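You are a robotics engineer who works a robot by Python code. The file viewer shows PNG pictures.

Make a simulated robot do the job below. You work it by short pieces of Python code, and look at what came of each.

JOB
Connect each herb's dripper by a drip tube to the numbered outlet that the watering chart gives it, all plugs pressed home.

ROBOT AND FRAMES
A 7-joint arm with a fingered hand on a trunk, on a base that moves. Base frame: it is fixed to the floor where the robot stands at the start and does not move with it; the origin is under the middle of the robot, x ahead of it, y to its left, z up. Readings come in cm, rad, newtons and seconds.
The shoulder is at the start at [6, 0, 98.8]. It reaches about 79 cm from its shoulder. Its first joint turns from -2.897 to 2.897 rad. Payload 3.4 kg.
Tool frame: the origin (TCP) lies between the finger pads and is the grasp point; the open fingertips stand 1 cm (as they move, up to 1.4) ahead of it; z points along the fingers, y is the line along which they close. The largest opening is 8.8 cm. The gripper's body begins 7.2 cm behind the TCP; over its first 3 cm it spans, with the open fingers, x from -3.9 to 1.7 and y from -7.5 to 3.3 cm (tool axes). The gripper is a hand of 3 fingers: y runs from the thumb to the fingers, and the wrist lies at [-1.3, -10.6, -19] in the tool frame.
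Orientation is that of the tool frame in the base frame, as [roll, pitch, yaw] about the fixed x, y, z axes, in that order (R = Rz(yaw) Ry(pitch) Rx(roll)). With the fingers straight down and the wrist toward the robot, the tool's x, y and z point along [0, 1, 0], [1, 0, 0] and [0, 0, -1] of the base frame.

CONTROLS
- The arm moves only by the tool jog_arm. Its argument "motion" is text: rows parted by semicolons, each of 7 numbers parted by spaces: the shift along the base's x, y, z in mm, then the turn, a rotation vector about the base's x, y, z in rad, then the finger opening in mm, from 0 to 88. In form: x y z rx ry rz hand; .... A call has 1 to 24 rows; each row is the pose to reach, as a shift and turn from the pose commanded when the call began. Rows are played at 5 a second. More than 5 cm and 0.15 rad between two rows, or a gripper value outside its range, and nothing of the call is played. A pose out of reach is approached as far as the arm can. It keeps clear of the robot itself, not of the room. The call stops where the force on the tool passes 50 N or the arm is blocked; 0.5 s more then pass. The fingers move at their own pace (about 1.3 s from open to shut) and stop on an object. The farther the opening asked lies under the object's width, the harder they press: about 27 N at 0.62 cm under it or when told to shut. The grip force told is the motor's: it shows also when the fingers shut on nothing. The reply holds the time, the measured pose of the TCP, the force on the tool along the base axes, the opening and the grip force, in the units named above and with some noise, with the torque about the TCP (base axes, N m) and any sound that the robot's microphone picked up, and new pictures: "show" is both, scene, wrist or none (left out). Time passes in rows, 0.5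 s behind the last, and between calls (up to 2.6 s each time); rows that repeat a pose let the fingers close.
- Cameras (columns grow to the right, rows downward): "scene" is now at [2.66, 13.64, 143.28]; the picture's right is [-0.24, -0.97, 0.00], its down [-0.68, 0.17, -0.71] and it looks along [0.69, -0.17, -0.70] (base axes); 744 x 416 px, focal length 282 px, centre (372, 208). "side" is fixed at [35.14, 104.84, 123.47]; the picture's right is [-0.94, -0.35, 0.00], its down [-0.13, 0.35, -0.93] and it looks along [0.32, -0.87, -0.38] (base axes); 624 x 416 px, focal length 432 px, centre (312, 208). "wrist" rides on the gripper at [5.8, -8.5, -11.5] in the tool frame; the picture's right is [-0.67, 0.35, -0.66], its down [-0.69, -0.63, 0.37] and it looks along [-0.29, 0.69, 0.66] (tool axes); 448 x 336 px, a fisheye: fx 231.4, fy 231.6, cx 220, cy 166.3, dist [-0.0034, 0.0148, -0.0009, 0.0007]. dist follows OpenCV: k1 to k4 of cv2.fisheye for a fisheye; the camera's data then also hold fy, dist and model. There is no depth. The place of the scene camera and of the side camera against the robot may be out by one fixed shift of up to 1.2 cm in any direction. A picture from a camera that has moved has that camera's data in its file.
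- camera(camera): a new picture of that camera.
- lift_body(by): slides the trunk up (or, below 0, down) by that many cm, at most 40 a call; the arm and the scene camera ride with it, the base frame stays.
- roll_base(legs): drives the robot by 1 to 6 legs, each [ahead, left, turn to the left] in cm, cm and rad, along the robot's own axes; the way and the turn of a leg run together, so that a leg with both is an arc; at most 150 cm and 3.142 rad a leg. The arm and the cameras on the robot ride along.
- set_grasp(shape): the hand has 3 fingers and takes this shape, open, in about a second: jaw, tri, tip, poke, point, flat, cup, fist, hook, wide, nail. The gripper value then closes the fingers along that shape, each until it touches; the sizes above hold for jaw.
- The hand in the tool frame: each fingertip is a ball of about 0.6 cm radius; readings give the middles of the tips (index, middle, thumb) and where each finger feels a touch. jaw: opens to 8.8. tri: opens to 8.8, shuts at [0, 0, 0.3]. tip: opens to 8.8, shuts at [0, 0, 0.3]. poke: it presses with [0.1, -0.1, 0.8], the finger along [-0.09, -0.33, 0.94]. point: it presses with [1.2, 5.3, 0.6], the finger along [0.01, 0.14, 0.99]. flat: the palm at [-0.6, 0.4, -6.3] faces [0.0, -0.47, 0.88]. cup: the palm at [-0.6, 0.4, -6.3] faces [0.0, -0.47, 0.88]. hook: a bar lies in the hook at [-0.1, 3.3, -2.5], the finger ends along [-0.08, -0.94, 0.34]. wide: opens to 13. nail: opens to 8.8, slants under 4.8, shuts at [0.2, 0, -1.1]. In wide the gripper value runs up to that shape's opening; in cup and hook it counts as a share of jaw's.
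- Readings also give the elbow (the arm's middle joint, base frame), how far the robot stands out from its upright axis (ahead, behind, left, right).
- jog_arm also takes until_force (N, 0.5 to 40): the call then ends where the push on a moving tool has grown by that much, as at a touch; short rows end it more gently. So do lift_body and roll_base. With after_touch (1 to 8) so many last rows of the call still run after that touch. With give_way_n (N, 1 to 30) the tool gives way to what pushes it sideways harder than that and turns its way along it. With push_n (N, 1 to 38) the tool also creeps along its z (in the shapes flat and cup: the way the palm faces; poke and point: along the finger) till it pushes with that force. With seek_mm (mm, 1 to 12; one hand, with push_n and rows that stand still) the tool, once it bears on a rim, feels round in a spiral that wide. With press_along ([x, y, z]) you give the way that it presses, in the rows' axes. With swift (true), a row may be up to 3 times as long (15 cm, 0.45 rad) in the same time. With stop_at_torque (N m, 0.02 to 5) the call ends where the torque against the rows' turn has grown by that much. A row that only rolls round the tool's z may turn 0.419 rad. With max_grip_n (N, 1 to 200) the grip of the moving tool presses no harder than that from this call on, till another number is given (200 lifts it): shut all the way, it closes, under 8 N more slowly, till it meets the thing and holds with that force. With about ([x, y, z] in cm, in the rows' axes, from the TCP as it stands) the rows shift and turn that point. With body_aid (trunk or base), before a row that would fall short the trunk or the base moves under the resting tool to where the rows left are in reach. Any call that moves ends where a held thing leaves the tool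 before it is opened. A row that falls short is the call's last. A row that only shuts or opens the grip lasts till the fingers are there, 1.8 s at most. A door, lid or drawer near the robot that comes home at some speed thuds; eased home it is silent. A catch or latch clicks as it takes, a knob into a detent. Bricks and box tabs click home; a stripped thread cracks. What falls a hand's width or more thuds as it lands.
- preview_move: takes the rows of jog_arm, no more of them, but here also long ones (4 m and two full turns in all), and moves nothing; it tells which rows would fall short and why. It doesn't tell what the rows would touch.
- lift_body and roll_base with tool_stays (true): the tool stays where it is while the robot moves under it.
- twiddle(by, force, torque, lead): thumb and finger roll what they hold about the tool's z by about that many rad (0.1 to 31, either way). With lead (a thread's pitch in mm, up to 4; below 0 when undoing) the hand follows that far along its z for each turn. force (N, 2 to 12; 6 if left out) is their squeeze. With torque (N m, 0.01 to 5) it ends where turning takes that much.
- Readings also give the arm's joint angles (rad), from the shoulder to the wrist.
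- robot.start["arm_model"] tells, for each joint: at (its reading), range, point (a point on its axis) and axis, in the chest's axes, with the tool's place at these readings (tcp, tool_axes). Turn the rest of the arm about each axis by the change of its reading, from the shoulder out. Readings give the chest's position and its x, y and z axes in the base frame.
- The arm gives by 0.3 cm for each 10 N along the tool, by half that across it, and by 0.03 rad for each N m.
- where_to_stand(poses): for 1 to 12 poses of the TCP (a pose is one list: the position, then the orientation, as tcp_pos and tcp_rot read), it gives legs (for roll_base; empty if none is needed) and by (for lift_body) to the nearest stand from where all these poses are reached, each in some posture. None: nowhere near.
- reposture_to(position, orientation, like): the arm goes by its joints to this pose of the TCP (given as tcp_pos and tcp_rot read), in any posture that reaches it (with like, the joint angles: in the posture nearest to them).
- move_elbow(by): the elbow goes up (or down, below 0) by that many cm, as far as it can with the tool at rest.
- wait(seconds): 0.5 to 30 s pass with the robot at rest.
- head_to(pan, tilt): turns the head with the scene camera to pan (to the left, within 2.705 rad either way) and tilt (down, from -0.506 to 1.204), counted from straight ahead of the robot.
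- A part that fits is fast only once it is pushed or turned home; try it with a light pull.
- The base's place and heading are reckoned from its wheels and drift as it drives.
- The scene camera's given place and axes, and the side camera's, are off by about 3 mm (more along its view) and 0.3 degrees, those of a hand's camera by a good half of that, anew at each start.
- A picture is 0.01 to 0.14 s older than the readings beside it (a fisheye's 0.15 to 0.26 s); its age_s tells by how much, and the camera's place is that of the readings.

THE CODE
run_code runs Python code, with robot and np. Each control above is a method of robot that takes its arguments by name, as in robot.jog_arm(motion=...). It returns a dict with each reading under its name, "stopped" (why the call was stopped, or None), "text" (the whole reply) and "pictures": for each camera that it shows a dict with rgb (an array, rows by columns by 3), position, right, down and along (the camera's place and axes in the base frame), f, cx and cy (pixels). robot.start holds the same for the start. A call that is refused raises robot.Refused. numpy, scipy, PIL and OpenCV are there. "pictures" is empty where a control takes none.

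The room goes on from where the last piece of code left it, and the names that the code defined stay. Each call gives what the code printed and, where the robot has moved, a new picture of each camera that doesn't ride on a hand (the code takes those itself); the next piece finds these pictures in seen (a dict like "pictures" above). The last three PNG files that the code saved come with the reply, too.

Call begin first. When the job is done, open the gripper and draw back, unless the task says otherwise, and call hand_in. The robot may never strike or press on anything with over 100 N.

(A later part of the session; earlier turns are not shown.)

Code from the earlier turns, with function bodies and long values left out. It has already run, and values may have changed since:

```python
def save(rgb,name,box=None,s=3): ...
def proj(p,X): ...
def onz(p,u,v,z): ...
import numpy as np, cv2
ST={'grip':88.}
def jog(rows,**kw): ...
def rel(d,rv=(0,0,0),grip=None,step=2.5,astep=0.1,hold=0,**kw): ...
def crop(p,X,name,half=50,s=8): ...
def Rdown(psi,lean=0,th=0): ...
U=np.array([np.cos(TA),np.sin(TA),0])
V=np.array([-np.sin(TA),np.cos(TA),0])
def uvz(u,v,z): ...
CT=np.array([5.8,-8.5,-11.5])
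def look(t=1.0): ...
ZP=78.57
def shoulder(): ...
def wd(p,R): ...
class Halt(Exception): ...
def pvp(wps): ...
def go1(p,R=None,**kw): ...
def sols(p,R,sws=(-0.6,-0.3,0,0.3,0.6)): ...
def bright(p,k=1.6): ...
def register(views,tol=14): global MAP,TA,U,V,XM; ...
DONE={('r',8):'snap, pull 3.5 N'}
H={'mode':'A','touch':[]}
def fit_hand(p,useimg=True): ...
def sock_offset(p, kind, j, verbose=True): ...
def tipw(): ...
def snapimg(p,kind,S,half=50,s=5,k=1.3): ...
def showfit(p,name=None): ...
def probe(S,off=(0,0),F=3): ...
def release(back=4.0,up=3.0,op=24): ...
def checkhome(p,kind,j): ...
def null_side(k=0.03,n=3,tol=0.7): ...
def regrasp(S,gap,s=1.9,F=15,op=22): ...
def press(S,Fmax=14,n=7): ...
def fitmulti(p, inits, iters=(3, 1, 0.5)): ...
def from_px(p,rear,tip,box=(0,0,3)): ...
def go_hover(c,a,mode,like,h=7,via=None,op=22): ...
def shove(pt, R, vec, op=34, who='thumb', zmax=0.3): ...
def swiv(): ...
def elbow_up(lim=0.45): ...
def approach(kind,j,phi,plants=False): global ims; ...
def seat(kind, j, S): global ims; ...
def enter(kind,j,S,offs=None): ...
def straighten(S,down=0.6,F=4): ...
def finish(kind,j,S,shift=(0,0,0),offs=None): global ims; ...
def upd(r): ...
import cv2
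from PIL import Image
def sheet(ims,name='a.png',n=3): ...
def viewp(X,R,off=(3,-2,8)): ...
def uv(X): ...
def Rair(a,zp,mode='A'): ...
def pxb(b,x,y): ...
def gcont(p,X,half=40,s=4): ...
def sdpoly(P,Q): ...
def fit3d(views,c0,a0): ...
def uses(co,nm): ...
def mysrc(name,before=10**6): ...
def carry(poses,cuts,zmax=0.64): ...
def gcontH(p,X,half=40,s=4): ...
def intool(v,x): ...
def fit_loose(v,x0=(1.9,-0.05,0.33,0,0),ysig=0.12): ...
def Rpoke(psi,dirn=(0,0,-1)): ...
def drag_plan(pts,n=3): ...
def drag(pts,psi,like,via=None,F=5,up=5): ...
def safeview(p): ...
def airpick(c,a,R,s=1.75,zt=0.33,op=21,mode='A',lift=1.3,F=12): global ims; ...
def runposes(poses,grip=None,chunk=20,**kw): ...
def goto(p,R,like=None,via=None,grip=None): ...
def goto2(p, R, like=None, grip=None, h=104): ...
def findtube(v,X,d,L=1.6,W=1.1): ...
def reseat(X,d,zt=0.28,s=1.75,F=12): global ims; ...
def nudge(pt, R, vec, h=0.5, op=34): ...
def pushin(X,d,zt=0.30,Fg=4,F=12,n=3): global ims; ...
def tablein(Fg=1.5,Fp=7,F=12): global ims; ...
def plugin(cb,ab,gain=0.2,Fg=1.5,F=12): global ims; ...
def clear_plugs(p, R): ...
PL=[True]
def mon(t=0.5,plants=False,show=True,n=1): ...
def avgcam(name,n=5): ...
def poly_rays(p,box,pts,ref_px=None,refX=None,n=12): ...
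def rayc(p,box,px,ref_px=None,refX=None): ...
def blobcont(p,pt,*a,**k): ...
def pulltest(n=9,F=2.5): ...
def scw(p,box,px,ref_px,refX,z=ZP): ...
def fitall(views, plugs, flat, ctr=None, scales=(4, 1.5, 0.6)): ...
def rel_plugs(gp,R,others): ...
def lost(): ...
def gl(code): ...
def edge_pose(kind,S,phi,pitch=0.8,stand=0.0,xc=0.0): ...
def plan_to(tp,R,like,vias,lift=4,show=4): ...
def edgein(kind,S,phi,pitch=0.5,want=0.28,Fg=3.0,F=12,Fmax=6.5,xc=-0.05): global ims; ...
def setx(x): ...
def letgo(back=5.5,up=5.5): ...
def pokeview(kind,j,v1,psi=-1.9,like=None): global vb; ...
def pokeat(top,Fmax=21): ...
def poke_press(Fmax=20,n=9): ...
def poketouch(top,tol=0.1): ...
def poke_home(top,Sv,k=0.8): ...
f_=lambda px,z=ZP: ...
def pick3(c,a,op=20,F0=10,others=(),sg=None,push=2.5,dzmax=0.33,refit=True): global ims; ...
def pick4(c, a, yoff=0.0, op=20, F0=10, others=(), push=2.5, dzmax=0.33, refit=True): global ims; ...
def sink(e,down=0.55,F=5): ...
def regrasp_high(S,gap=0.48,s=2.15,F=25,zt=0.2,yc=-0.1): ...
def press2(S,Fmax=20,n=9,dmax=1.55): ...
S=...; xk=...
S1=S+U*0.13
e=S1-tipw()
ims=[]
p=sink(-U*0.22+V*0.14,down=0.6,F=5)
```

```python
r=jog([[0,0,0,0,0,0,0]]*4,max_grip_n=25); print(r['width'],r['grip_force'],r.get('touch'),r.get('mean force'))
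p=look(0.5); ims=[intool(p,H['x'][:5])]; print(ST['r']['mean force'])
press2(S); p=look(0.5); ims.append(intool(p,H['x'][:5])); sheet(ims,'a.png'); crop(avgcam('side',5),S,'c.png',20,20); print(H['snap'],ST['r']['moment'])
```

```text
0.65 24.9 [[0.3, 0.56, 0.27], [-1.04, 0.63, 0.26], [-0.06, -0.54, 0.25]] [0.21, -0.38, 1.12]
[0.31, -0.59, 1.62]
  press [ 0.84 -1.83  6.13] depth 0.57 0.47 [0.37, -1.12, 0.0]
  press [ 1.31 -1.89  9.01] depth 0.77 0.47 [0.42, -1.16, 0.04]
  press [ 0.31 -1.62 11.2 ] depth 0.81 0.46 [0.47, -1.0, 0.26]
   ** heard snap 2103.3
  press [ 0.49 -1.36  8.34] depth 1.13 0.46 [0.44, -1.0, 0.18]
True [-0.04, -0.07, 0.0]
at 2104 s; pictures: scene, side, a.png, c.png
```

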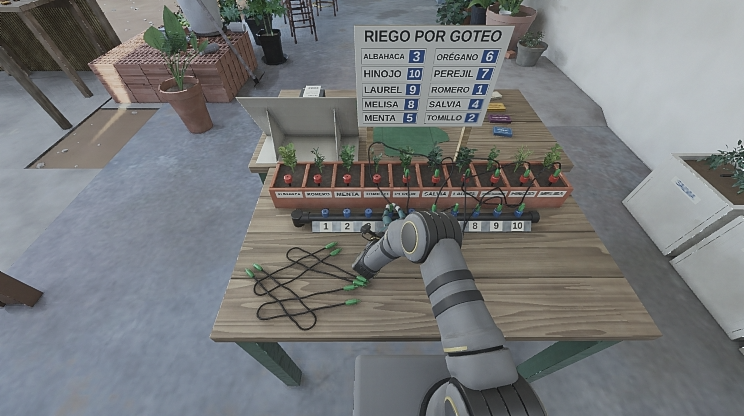

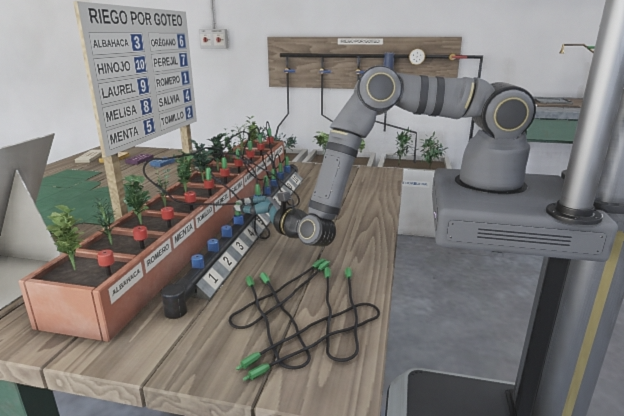

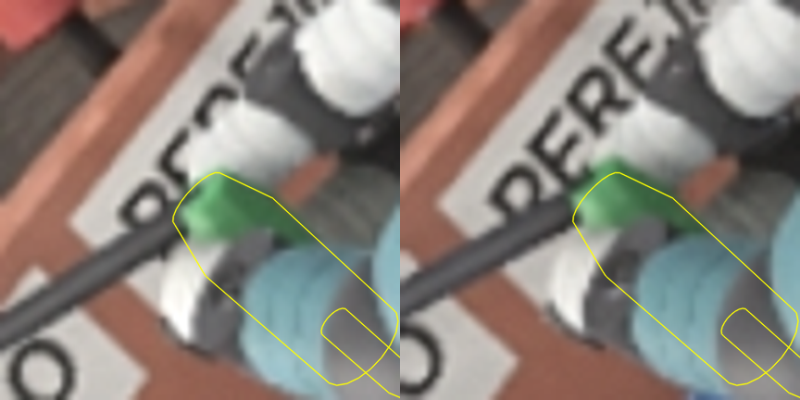

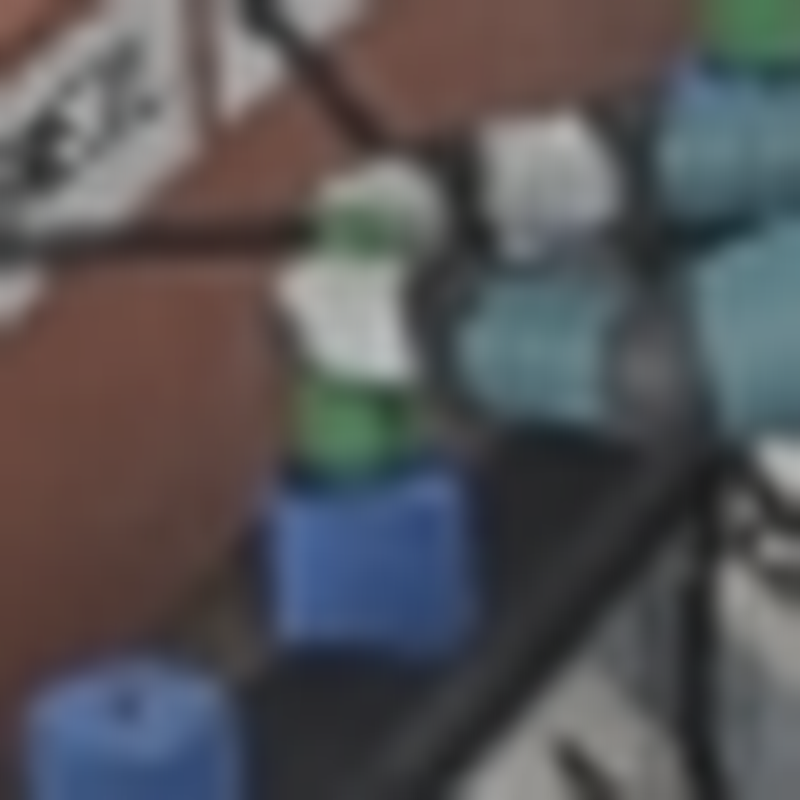

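```python
try:
    p=letgo(back=5.5,up=6); im=checkhome(p,'b',3); DONE[('b',3)]='snap, gap %s'%H['gap']; sheet([im],'a.png')
    rel([0,0,8],step=2); 
    R=Rdown(-1.44,0.15); goto(uvz(79,0,98),R,like=[0.5,-0.4,-0.3],via=uvz(80,6,101),grip=22)
    print(uv(np.r_[ST['r']['robot x, y, heading'][:2],0]))
    r=upd(robot.roll_base(legs=[[-0.5,20,0]])); print(r['stopped'],r['robot x, y, heading']); v1=look(1.0)
    go1(ST['p']+V*8,Rdown(-1.1,0.25)); v2=look(0.8)
    d=register([v1,v2]); print(ST['q'],uv(ST['p']),uv(shoulder()))
    sheet([v1['rgb'],v2['rgb']],'b.png',n=2)
except Halt as e: print('HALT',e)
```

```text
gap of b 3 = 0.05
goto q [ 0.08  0.41  0.    1.72  0.09  0.53 -0.15] 0 0.85
travel rows 22 clear 10.6 end [78.38  9.89 98.  ]
[23.92  1.93  0.  ]
None [20.49, 25.44, 0.119]
register [ 0.22 -0.19 -0.01  0.  ] [5, 3] med 0.09
[-0.18  0.5  -0.15  1.56  0.27  0.73 -0.46] [78.6  28.1  98.07] [ 29.69  22.42 109.14]
at 2125 s; pictures: scene, side, a.png, b.png
```

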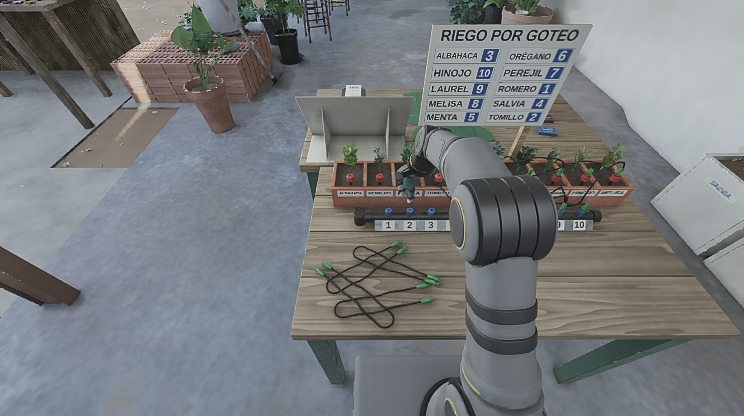

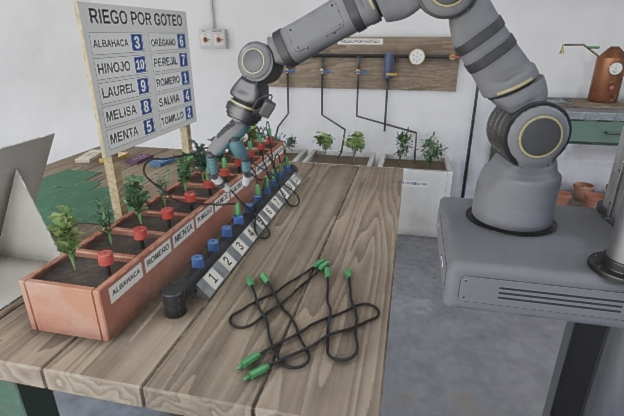

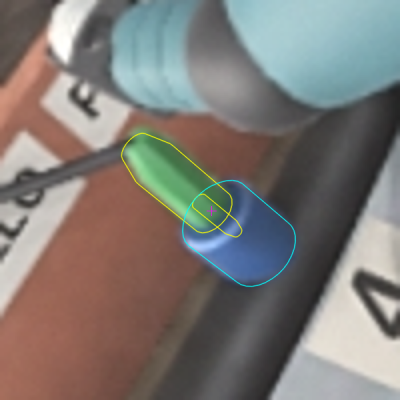

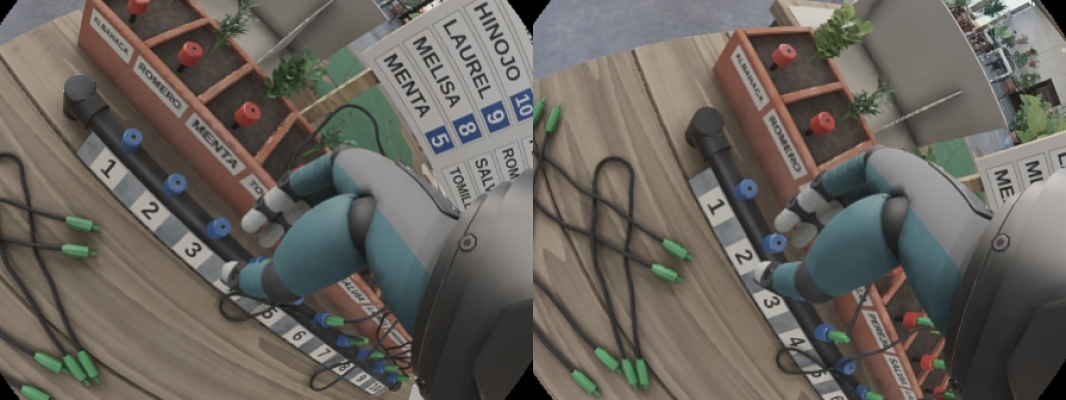

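```python
def topdown(p,u0,u1,v0,v1,s=22,z=78.3,name='a.png',k=1.25):
    us=np.arange(u1,u0,-1/s); vs=np.arange(v1,v0,-1/s); VV,UU=np.meshgrid(vs,us)
    X=UU.reshape(-1,1)*U+VV.reshape(-1,1)*V+np.array([0,0,z]); q=np.asarray(proj(p,X),np.float32).reshape(UU.shape+(2,))
    im=cv2.remap(np.asarray(bright(p,k)['rgb']),q[...,0],q[...,1],cv2.INTER_CUBIC)
    for u_ in range(int(np.ceil(u0/5)*5),int(u1)+1,5): cv2.putText(im,str(u_),(2,int((u1-u_)*s)+4),0,0.5,(255,255,0),1); cv2.line(im,(24,int((u1-u_)*s)),(34,int((u1-u_)*s)),(255,255,0),1)
    for v_ in range(int(np.ceil(v0/5)*5),int(v1)+1,5): cv2.putText(im,str(v_),(int((v1-v_)*s)-10,14),0,0.5,(255,255,0),1); cv2.line(im,(int((v1-v_)*s),18),(int((v1-v_)*s),28),(255,255,0),1)
    Image.fromarray(im).save(name); return lambda x,y,zz=ZP: onz(p,*proj(p,uvz(u1-y/s,v1-x/s,z)),zz)
try:
    R=Rdown(-1.44,0.6); pv=uvz(69,27,95); print(pvp([(pv,R)])); go1(pv,R); v1=look(0.8); print(uv(v1['position']),uv(v1['along']))
    td=topdown(v1,50,83,14,58,s=26); save(v1['rgb'],'b.png',None,2)
except Halt as e: print('HALT',e)
```

```text
every row is in reach
[ 68.41  33.09 109.42] [ 0.2  -0.29 -0.94]
at 2127 s; pictures: scene, side, a.png, b.png
```

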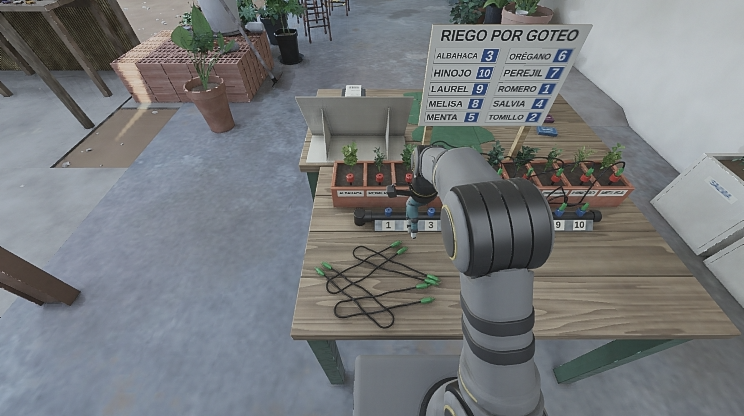

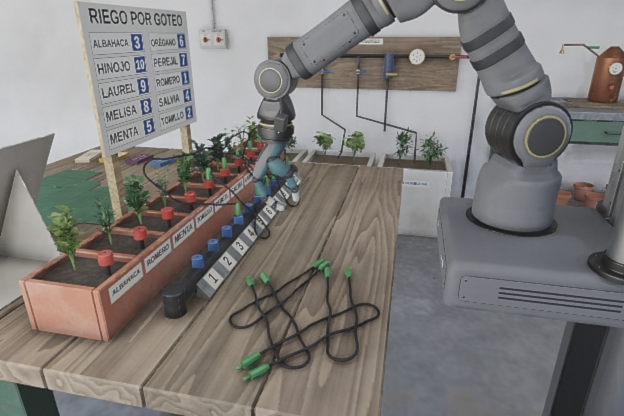

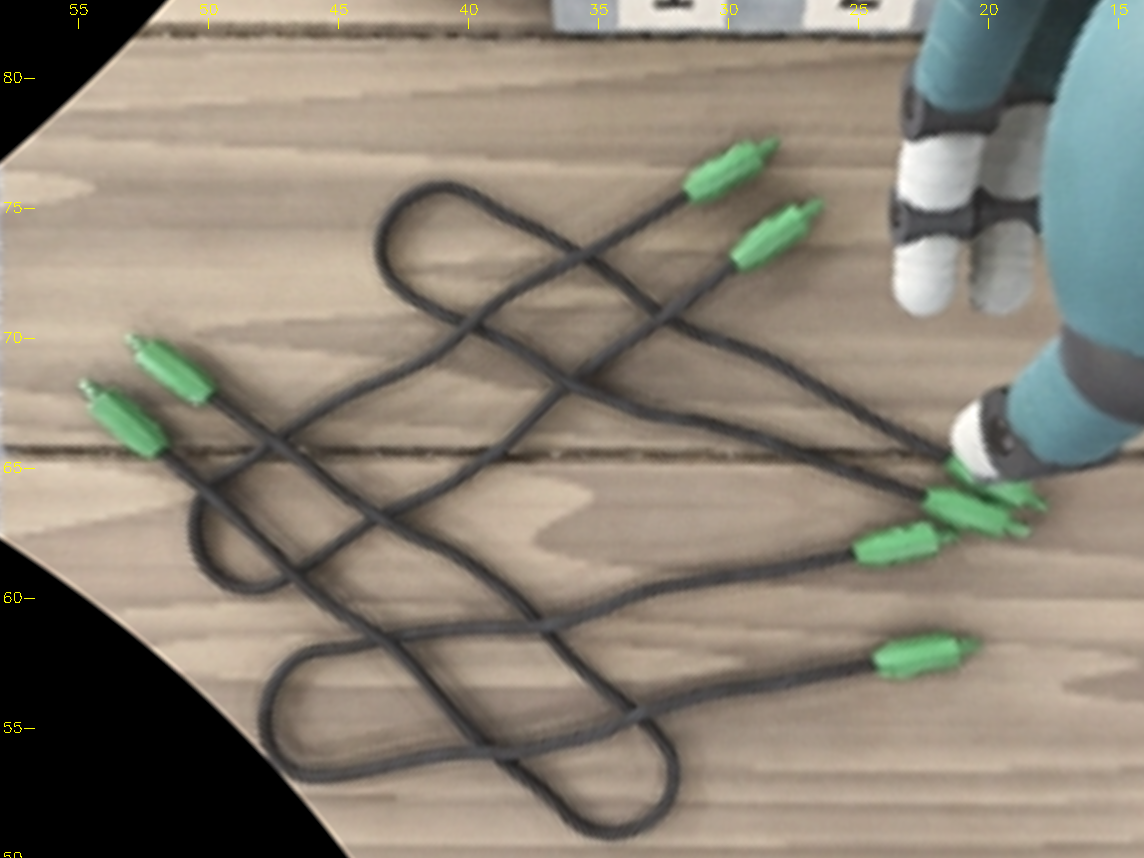

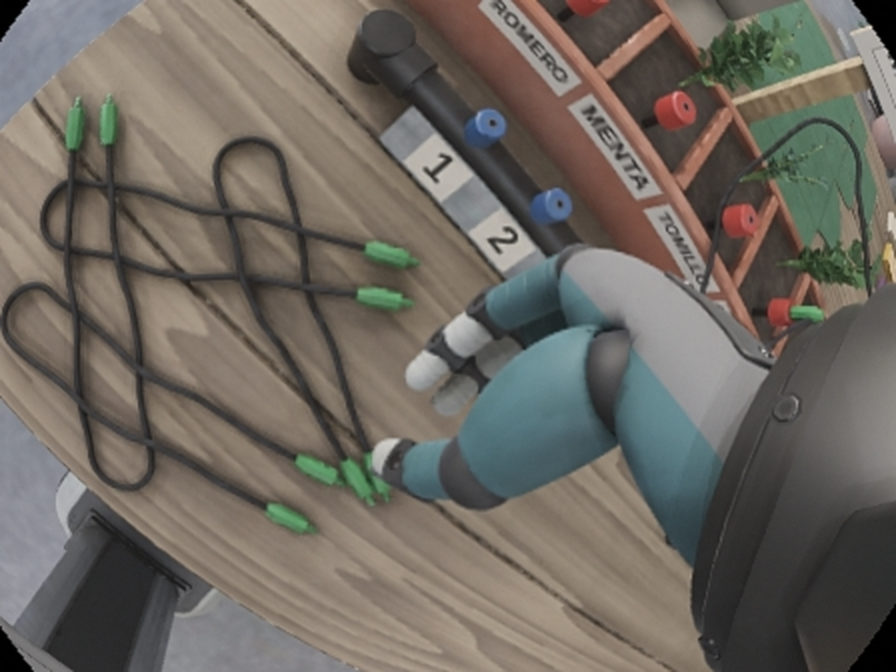

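```python
for n in ['pairs','pick4','goto','goto2','go','fitplug','fitmulti','ins_pose','plan_to','carry','approach','probe','sink','regrasp_high','press2','letgo','checkhome']:
    try:
        print(mysrc(n) or '')
    except Exception as e:
        print(n,'ERR',e)
```

```text
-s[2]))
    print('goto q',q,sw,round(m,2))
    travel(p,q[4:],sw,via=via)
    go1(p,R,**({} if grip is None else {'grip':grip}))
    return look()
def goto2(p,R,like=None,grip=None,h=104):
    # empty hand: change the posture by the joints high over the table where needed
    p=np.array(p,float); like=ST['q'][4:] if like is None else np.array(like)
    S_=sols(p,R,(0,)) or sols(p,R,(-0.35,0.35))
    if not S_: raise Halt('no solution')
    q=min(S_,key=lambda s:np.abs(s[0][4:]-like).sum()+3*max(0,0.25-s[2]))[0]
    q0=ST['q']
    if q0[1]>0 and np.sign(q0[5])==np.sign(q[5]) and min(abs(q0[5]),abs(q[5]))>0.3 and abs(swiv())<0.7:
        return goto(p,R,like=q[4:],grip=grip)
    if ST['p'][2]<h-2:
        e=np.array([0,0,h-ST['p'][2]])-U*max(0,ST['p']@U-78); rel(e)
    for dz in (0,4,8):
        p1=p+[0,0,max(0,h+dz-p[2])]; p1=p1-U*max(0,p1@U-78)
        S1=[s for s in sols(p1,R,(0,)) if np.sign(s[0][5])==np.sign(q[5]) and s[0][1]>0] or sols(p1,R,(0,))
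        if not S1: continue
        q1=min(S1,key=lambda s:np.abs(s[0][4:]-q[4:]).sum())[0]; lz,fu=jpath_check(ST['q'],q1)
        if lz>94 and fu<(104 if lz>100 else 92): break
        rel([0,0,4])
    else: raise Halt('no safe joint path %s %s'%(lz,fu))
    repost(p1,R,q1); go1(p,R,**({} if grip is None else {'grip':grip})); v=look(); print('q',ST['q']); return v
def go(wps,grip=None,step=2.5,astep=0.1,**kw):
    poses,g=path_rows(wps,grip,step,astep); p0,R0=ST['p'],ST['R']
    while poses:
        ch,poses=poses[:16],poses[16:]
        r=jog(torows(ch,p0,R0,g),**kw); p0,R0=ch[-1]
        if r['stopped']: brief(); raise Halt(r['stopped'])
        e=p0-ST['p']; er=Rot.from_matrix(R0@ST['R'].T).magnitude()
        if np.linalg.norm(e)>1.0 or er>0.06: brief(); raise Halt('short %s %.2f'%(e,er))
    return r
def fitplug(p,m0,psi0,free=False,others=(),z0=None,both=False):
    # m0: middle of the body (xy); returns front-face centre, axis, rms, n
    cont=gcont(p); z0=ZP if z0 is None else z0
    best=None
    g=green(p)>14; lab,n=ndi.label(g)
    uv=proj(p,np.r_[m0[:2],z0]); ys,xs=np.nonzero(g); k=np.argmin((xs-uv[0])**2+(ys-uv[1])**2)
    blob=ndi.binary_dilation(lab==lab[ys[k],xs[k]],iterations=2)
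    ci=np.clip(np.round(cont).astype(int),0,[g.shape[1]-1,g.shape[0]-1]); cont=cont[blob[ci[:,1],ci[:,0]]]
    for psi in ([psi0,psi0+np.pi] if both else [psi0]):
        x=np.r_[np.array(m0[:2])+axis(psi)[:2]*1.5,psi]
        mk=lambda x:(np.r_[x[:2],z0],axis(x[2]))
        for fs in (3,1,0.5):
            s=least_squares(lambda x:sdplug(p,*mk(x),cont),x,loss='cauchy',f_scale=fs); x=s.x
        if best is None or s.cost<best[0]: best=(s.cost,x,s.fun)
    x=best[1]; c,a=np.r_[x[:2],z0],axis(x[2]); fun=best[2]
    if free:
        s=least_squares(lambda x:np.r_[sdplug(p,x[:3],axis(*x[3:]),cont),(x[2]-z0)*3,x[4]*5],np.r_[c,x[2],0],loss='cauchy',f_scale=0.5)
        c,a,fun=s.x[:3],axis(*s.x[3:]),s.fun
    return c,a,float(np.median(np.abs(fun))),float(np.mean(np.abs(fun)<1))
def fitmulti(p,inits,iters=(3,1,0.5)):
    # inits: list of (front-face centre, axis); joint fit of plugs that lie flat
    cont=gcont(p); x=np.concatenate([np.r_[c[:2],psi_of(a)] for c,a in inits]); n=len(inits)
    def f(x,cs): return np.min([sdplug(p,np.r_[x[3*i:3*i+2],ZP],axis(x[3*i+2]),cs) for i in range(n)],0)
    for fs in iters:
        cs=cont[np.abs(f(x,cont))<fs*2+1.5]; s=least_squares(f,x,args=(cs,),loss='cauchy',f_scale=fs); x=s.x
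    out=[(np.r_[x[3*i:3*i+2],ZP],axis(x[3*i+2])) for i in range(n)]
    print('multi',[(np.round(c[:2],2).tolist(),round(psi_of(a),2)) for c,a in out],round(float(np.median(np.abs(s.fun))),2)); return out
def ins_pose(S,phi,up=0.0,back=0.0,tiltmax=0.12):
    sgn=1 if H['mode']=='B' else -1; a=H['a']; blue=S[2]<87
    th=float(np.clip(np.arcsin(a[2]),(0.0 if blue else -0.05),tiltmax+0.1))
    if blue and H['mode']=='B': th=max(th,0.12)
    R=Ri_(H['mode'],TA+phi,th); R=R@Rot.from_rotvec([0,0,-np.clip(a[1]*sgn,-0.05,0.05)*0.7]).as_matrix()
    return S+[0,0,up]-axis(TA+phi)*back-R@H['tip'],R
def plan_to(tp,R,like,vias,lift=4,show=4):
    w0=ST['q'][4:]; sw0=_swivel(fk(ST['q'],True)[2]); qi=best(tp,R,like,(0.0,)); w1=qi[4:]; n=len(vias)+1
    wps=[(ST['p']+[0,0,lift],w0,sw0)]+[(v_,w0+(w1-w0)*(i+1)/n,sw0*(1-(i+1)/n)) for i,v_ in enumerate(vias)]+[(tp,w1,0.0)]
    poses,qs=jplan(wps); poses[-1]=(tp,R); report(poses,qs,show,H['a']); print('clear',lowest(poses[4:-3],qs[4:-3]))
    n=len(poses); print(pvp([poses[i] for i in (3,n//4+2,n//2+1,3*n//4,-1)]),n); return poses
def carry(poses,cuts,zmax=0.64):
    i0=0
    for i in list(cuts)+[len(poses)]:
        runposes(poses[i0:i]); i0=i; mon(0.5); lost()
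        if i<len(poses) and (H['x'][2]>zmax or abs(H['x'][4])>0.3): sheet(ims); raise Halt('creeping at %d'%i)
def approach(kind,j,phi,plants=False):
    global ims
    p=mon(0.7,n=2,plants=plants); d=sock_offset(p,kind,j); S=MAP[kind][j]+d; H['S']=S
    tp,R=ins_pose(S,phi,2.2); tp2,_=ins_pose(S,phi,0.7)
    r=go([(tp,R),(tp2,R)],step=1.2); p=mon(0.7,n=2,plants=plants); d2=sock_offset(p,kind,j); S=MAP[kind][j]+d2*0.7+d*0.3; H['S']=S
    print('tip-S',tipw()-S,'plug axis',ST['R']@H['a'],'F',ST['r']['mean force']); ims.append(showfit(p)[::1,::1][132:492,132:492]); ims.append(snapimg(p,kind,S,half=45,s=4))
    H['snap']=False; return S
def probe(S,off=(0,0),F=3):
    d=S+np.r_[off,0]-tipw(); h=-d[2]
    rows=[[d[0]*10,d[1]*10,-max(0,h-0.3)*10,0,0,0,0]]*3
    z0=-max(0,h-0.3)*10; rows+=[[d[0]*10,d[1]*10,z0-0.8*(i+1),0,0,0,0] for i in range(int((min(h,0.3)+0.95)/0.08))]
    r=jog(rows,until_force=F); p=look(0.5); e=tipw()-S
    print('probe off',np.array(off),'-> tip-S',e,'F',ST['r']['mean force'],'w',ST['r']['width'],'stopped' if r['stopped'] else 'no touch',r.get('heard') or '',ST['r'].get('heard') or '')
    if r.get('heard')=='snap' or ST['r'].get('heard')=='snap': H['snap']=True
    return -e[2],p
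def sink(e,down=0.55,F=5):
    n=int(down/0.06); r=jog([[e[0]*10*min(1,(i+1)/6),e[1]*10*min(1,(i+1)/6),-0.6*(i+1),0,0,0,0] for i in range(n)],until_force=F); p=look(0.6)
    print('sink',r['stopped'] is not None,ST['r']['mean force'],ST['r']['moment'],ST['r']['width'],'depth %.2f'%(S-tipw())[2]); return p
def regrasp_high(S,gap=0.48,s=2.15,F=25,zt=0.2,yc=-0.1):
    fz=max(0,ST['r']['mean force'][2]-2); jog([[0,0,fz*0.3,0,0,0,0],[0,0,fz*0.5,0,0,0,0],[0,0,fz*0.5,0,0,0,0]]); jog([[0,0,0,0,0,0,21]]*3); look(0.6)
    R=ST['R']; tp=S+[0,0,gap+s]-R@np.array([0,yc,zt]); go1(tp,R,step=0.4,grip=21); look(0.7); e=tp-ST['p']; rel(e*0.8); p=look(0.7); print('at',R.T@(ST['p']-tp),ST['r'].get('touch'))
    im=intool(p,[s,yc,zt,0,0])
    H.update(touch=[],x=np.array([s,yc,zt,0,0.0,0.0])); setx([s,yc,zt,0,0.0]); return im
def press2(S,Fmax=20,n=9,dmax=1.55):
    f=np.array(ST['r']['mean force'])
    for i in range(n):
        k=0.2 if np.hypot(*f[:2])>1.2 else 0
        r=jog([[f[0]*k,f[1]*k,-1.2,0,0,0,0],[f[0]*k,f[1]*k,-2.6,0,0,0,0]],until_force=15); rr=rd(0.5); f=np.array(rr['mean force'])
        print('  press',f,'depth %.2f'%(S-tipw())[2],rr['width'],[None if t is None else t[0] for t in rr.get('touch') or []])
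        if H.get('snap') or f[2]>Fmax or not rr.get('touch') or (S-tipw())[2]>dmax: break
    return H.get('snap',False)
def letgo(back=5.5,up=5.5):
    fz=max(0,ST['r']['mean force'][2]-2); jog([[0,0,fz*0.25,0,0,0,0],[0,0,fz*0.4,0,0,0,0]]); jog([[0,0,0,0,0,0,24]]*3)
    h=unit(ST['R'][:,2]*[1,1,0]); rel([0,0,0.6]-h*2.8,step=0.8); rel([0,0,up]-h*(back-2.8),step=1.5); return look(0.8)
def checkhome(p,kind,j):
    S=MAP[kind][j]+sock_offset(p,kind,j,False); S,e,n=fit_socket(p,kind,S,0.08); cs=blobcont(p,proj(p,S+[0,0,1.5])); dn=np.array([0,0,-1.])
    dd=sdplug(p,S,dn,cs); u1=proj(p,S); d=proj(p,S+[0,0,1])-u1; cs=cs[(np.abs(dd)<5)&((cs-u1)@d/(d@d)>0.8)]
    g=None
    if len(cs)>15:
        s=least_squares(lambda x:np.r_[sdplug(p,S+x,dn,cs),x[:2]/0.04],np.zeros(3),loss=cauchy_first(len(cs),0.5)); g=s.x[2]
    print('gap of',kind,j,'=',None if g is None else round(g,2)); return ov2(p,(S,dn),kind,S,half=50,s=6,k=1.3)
at 2127 s; pictures: none, as the robot has not moved
```

```python
for n in ['pairs','pick4','topdown','drag_plan','drag','clear_plugs','mon','lost']:
    try:
        print(mysrc(n) or '')
    except Exception as e:
        print(n,'ERR',e)
im=topdown(v1,83,50,58,14,26) if False else None
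```

```text
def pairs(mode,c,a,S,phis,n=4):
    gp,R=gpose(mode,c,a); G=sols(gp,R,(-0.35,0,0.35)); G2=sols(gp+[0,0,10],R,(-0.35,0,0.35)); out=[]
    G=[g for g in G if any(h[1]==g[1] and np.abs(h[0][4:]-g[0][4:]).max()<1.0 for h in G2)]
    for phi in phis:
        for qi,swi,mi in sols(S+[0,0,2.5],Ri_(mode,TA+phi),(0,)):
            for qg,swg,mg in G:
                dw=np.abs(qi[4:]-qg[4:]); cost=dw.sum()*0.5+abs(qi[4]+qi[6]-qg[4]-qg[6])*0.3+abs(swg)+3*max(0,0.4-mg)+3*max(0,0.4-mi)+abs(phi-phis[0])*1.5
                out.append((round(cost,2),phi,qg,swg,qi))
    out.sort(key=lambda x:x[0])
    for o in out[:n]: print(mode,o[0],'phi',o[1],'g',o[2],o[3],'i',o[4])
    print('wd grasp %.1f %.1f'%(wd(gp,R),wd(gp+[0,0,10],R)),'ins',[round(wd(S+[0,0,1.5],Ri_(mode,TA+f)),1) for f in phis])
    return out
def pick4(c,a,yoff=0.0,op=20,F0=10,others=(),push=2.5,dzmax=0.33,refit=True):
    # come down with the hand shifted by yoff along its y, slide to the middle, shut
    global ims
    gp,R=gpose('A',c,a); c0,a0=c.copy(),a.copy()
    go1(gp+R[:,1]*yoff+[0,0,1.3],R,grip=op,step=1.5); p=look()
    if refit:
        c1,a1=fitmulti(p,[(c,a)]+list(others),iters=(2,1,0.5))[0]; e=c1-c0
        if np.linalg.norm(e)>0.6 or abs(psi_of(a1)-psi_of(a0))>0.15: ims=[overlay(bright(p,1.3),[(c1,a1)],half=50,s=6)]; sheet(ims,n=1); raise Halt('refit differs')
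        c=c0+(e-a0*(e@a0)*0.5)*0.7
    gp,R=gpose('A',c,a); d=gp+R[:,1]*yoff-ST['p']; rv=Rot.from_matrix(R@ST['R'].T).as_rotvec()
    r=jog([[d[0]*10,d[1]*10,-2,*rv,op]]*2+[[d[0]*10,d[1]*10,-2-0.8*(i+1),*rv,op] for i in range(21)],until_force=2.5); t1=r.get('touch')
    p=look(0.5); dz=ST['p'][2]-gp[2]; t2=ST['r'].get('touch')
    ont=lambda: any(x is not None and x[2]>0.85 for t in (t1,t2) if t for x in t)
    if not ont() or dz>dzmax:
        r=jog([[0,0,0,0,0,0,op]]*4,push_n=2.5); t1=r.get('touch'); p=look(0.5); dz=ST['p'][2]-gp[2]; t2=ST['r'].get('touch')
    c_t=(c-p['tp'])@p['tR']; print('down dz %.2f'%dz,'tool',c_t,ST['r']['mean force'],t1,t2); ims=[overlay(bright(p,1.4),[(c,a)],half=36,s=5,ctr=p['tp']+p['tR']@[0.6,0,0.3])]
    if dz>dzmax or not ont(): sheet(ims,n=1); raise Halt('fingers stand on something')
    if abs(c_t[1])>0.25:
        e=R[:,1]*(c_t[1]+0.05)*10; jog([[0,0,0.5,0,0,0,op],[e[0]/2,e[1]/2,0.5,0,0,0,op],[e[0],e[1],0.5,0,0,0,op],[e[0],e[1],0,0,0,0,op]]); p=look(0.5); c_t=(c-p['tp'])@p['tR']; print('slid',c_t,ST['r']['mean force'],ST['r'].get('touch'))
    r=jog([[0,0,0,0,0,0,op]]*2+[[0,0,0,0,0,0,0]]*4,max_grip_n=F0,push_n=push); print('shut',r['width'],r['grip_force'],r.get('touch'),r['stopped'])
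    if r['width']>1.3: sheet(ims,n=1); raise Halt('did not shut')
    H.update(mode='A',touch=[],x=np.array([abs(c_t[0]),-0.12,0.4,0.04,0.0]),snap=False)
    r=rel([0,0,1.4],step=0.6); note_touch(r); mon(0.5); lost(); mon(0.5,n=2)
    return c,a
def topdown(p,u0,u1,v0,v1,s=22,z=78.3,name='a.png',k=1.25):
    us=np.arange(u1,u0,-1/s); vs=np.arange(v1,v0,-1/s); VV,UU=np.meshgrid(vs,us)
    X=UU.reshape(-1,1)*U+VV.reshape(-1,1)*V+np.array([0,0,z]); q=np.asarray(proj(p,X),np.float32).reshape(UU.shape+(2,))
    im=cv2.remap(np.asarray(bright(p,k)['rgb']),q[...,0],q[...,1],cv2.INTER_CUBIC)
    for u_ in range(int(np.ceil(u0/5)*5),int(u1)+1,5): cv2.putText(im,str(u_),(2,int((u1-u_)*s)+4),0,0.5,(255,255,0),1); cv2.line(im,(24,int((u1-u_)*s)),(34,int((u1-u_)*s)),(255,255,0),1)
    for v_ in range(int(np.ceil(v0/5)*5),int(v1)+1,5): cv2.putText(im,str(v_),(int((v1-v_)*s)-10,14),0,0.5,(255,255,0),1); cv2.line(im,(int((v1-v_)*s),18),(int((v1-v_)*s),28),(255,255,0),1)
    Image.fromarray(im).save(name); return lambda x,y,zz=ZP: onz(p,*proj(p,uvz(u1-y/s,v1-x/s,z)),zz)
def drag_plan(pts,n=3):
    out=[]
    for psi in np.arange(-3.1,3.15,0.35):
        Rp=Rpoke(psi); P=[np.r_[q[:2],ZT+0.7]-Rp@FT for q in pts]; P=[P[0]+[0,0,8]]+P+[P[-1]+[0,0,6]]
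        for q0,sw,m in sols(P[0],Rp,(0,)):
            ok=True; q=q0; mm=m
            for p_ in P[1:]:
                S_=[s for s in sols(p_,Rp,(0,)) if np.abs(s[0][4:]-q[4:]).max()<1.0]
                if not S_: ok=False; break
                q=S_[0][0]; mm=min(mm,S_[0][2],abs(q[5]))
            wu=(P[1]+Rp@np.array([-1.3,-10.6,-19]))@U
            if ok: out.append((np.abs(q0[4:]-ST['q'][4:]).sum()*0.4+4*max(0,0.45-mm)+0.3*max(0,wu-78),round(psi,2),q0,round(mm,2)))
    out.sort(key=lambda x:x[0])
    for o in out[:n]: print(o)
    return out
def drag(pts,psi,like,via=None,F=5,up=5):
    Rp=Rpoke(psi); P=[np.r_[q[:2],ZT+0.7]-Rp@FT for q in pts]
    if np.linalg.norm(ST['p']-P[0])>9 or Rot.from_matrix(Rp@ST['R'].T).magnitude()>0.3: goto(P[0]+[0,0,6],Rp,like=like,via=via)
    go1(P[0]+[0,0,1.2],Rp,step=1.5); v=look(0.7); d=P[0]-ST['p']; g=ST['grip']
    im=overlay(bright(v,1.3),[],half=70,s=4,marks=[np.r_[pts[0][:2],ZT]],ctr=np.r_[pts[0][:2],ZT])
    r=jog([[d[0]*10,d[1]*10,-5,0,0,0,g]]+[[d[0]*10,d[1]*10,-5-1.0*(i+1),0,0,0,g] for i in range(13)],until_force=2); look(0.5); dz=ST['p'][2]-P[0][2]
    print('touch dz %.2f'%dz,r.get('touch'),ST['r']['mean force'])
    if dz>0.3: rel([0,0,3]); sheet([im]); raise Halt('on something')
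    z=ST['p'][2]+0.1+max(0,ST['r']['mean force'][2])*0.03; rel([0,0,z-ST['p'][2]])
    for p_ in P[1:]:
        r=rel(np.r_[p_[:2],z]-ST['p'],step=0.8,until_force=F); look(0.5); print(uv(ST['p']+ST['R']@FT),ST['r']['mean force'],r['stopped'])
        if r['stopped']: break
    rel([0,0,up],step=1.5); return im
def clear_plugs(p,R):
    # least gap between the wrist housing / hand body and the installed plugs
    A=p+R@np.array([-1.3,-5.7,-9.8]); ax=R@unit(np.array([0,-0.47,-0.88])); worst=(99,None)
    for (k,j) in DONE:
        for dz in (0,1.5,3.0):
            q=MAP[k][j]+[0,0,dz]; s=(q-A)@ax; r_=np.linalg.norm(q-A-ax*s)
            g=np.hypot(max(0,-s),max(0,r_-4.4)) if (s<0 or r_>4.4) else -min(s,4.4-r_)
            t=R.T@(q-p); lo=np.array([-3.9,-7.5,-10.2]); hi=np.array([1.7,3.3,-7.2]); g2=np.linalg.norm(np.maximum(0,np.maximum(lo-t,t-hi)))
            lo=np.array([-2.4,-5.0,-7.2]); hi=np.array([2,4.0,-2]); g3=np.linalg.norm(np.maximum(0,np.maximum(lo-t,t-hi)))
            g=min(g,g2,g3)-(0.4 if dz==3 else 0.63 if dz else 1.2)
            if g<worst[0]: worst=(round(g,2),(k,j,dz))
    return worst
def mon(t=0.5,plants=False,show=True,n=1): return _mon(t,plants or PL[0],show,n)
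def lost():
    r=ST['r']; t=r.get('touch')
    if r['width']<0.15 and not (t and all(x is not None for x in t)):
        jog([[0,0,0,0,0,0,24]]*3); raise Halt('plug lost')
at 2127 s; pictures: none, as the robot has not moved
```

```python
v1=look(); save(v1['rgb'] if isinstance(v1,dict) else v1,'w.png') if False else None
print(mysrc('save')); print(mysrc('look')); print(mysrc('crop')); print(mysrc('sheet')); print(mysrc('avgcam'))
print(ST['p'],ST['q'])
```

```text
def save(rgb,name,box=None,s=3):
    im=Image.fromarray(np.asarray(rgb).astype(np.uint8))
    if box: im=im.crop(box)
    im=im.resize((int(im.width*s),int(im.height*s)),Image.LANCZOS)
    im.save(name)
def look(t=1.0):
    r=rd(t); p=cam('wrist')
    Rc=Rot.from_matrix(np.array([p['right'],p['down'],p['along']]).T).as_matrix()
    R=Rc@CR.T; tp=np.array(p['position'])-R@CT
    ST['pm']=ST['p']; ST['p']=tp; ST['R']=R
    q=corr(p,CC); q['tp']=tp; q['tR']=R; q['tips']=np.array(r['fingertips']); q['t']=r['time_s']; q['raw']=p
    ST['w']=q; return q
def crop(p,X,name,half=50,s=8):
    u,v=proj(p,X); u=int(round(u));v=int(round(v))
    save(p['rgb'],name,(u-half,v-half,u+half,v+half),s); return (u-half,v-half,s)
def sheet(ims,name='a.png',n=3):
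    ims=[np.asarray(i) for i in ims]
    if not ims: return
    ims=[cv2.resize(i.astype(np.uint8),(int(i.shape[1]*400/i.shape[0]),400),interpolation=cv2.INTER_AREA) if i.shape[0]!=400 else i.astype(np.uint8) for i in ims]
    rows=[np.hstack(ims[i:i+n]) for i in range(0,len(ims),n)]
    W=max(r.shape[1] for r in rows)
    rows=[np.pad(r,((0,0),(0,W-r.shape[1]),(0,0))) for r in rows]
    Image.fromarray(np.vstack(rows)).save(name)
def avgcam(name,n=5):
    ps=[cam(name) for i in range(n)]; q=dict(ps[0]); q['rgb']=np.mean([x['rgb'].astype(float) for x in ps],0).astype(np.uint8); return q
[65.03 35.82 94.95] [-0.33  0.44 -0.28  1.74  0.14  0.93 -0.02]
at 2128 s; pictures: scene, side
```

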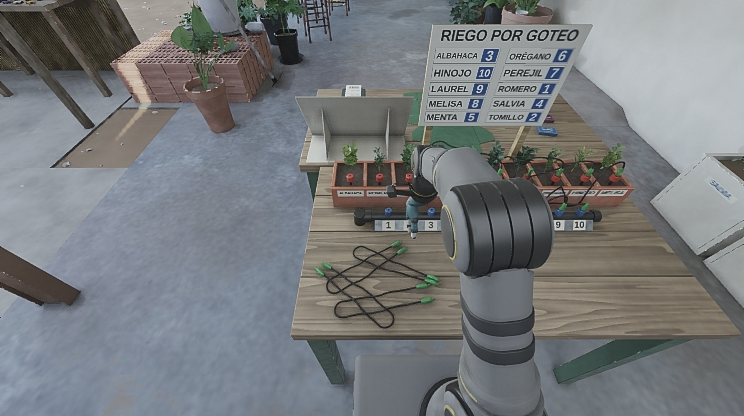

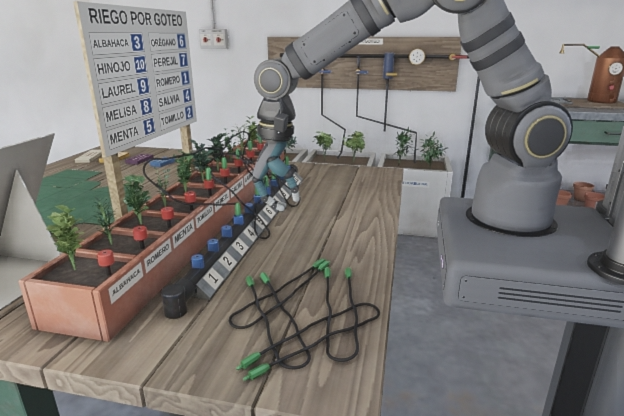

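```python
td=topdown(v1,50,83,14,58,26)
for n in ['goto','gpose','Rg','Ri_','Rdown','sols','_mon','viewp']:
    print(mysrc(n))
save(bright(v1,1.3)['rgb'],'b.png',None,2.6)
```

```text
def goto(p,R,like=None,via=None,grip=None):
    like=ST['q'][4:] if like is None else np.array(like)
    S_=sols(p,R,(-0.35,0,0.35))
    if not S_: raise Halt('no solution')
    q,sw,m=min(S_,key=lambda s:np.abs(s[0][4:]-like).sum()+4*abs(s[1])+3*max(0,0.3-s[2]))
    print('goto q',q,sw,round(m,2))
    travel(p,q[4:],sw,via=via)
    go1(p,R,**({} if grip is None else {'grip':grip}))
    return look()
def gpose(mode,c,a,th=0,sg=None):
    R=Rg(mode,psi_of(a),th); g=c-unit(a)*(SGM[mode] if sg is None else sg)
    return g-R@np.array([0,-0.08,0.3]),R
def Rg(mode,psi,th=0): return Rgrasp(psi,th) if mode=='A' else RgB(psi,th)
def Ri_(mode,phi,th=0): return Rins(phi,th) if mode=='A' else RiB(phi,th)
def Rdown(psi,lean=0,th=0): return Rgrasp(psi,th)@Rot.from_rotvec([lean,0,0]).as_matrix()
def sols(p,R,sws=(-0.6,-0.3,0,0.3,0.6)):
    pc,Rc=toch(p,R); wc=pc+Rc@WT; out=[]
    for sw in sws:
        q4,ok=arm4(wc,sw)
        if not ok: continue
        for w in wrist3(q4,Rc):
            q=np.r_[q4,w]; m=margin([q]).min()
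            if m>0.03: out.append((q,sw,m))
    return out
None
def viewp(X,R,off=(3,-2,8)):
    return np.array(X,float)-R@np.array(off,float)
at 2128 s; pictures: a.png, b.png
```

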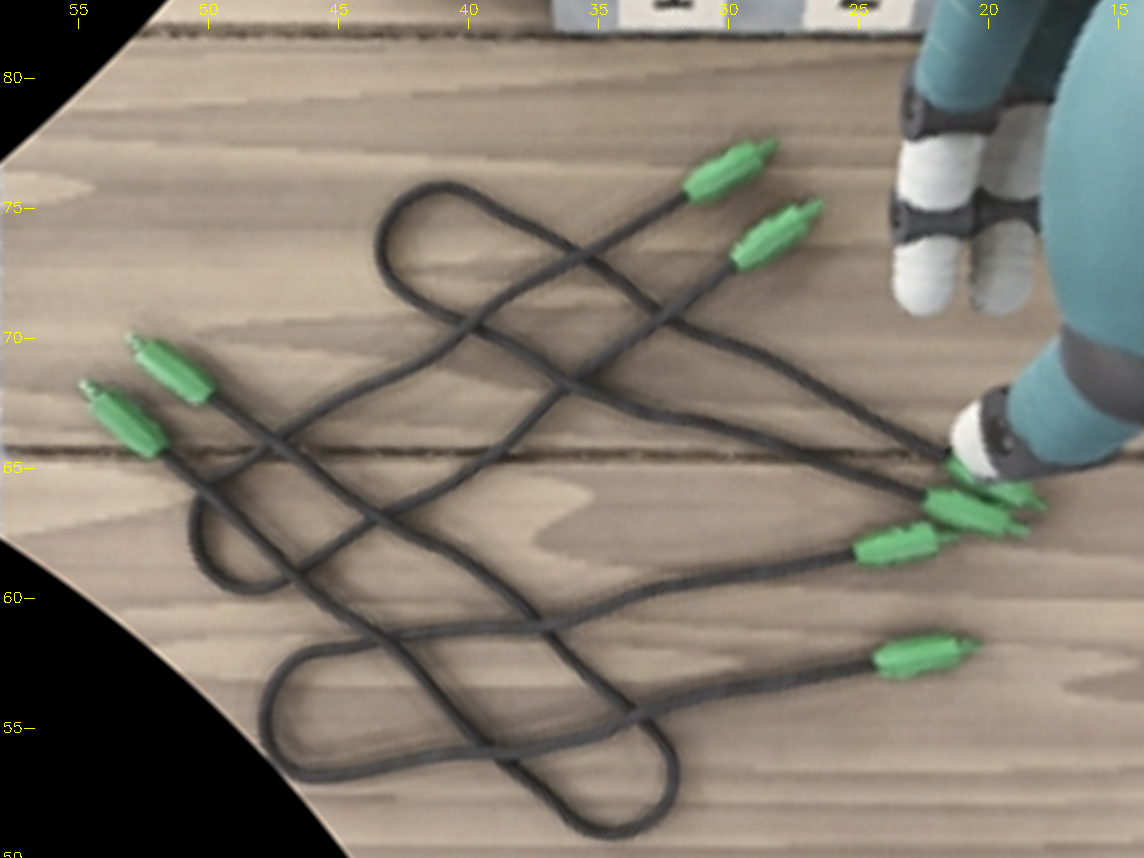

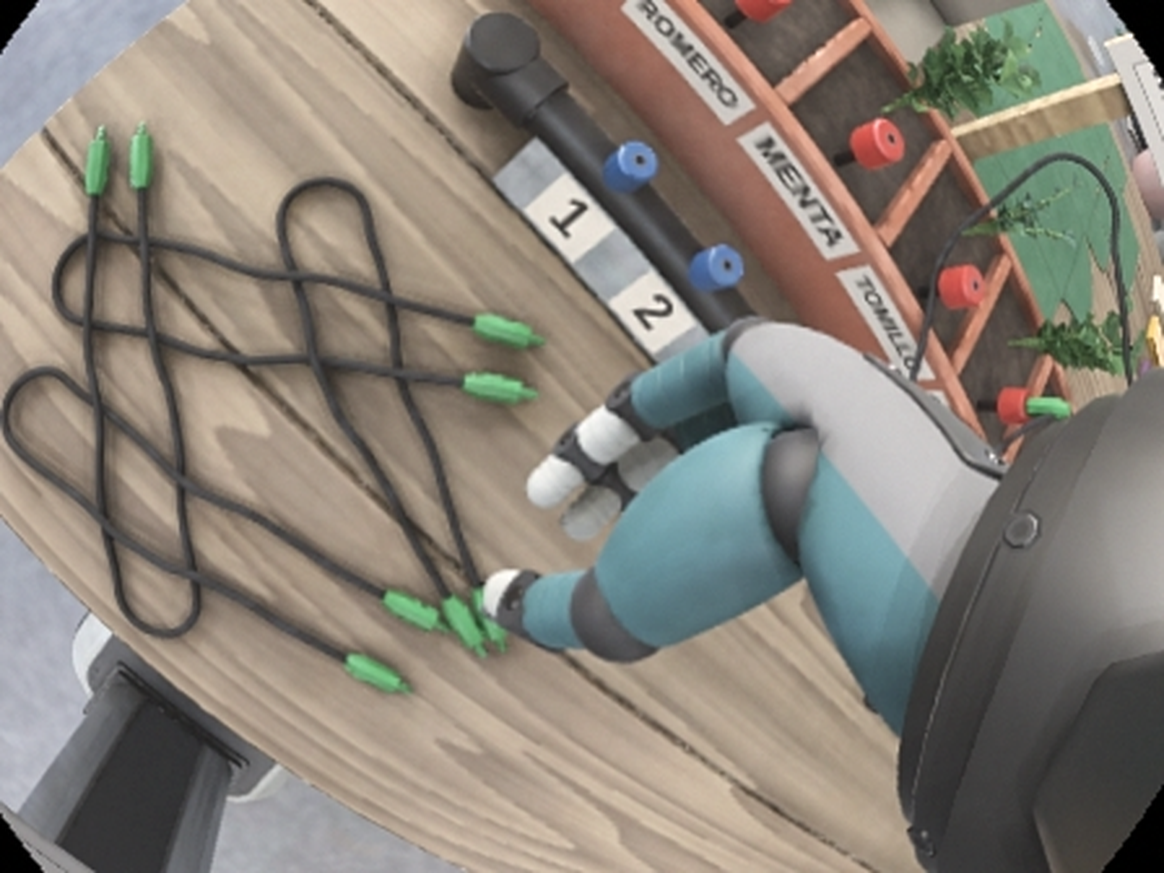

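```python
print(uv(v1['position']), uv(ST['p']))
R=Rdown(-1.44,0.6)
for u_,v_,z_ in [(56,36,88),(57,38,86)]:
    print([ (s[0],s[1],round(s[2],2)) for s in sols(uvz(u_,v_,z_),R,(0,))], wd(uvz(u_,v_,z_),R))
    cp=uvz(u_,v_,z_)+R@CT; print(uv(cp))
R=Rdown(-1.44,0.2)
for u_,v_,z_ in [(56,36,88),(57,38,86)]:
    print([ (s[0],s[1],round(s[2],2)) for s in sols(uvz(u_,v_,z_),R,(0,))], wd(uvz(u_,v_,z_),R))
    cp=uvz(u_,v_,z_)+R@CT; print(uv(cp))
```

```text
[ 68.41  33.09 109.42] [69.06 27.27 94.95]
[(array([-0.42,  0.28, -0.  ,  2.26, -0.03,  0.56,  0.44]), 0, np.float64(0.3))] 30.86704910797581
[ 55.46  41.8  102.29]
[(array([-0.46,  0.39, -0.  ,  2.19, -0.04,  0.53,  0.48]), 0, np.float64(0.38))] 32.644289391258894
[ 56.46  43.8  100.29]
[] 23.23648925210552
[ 49.93  41.78 100.96]
[(array([-0.61,  0.23, -0.  ,  2.49, -1.4 ,  0.25,  1.95]), 0, np.float64(0.08)), (array([-0.61,  0.23, -0.  ,  2.49,  1.74, -0.25, -1.19]), 0, np.float64(0.08))] 25.28416469049606
[50.93 43.78 98.96]
at 2128 s; pictures: none, as the robot has not moved
```

```python
R=Rdown(-1.44,0.6); go1(uvz(58,35,85),R); v2=look()
print(uv(v2['position']))
td=topdown(v2,50,68,30,55,44,k=1.6)
save(bright(v2,1.5)['rgb'],'b.png',None,2.6)
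```

```text
[57.25 40.51 99.47]
at 2131 s; pictures: scene, side, a.png, b.png
```

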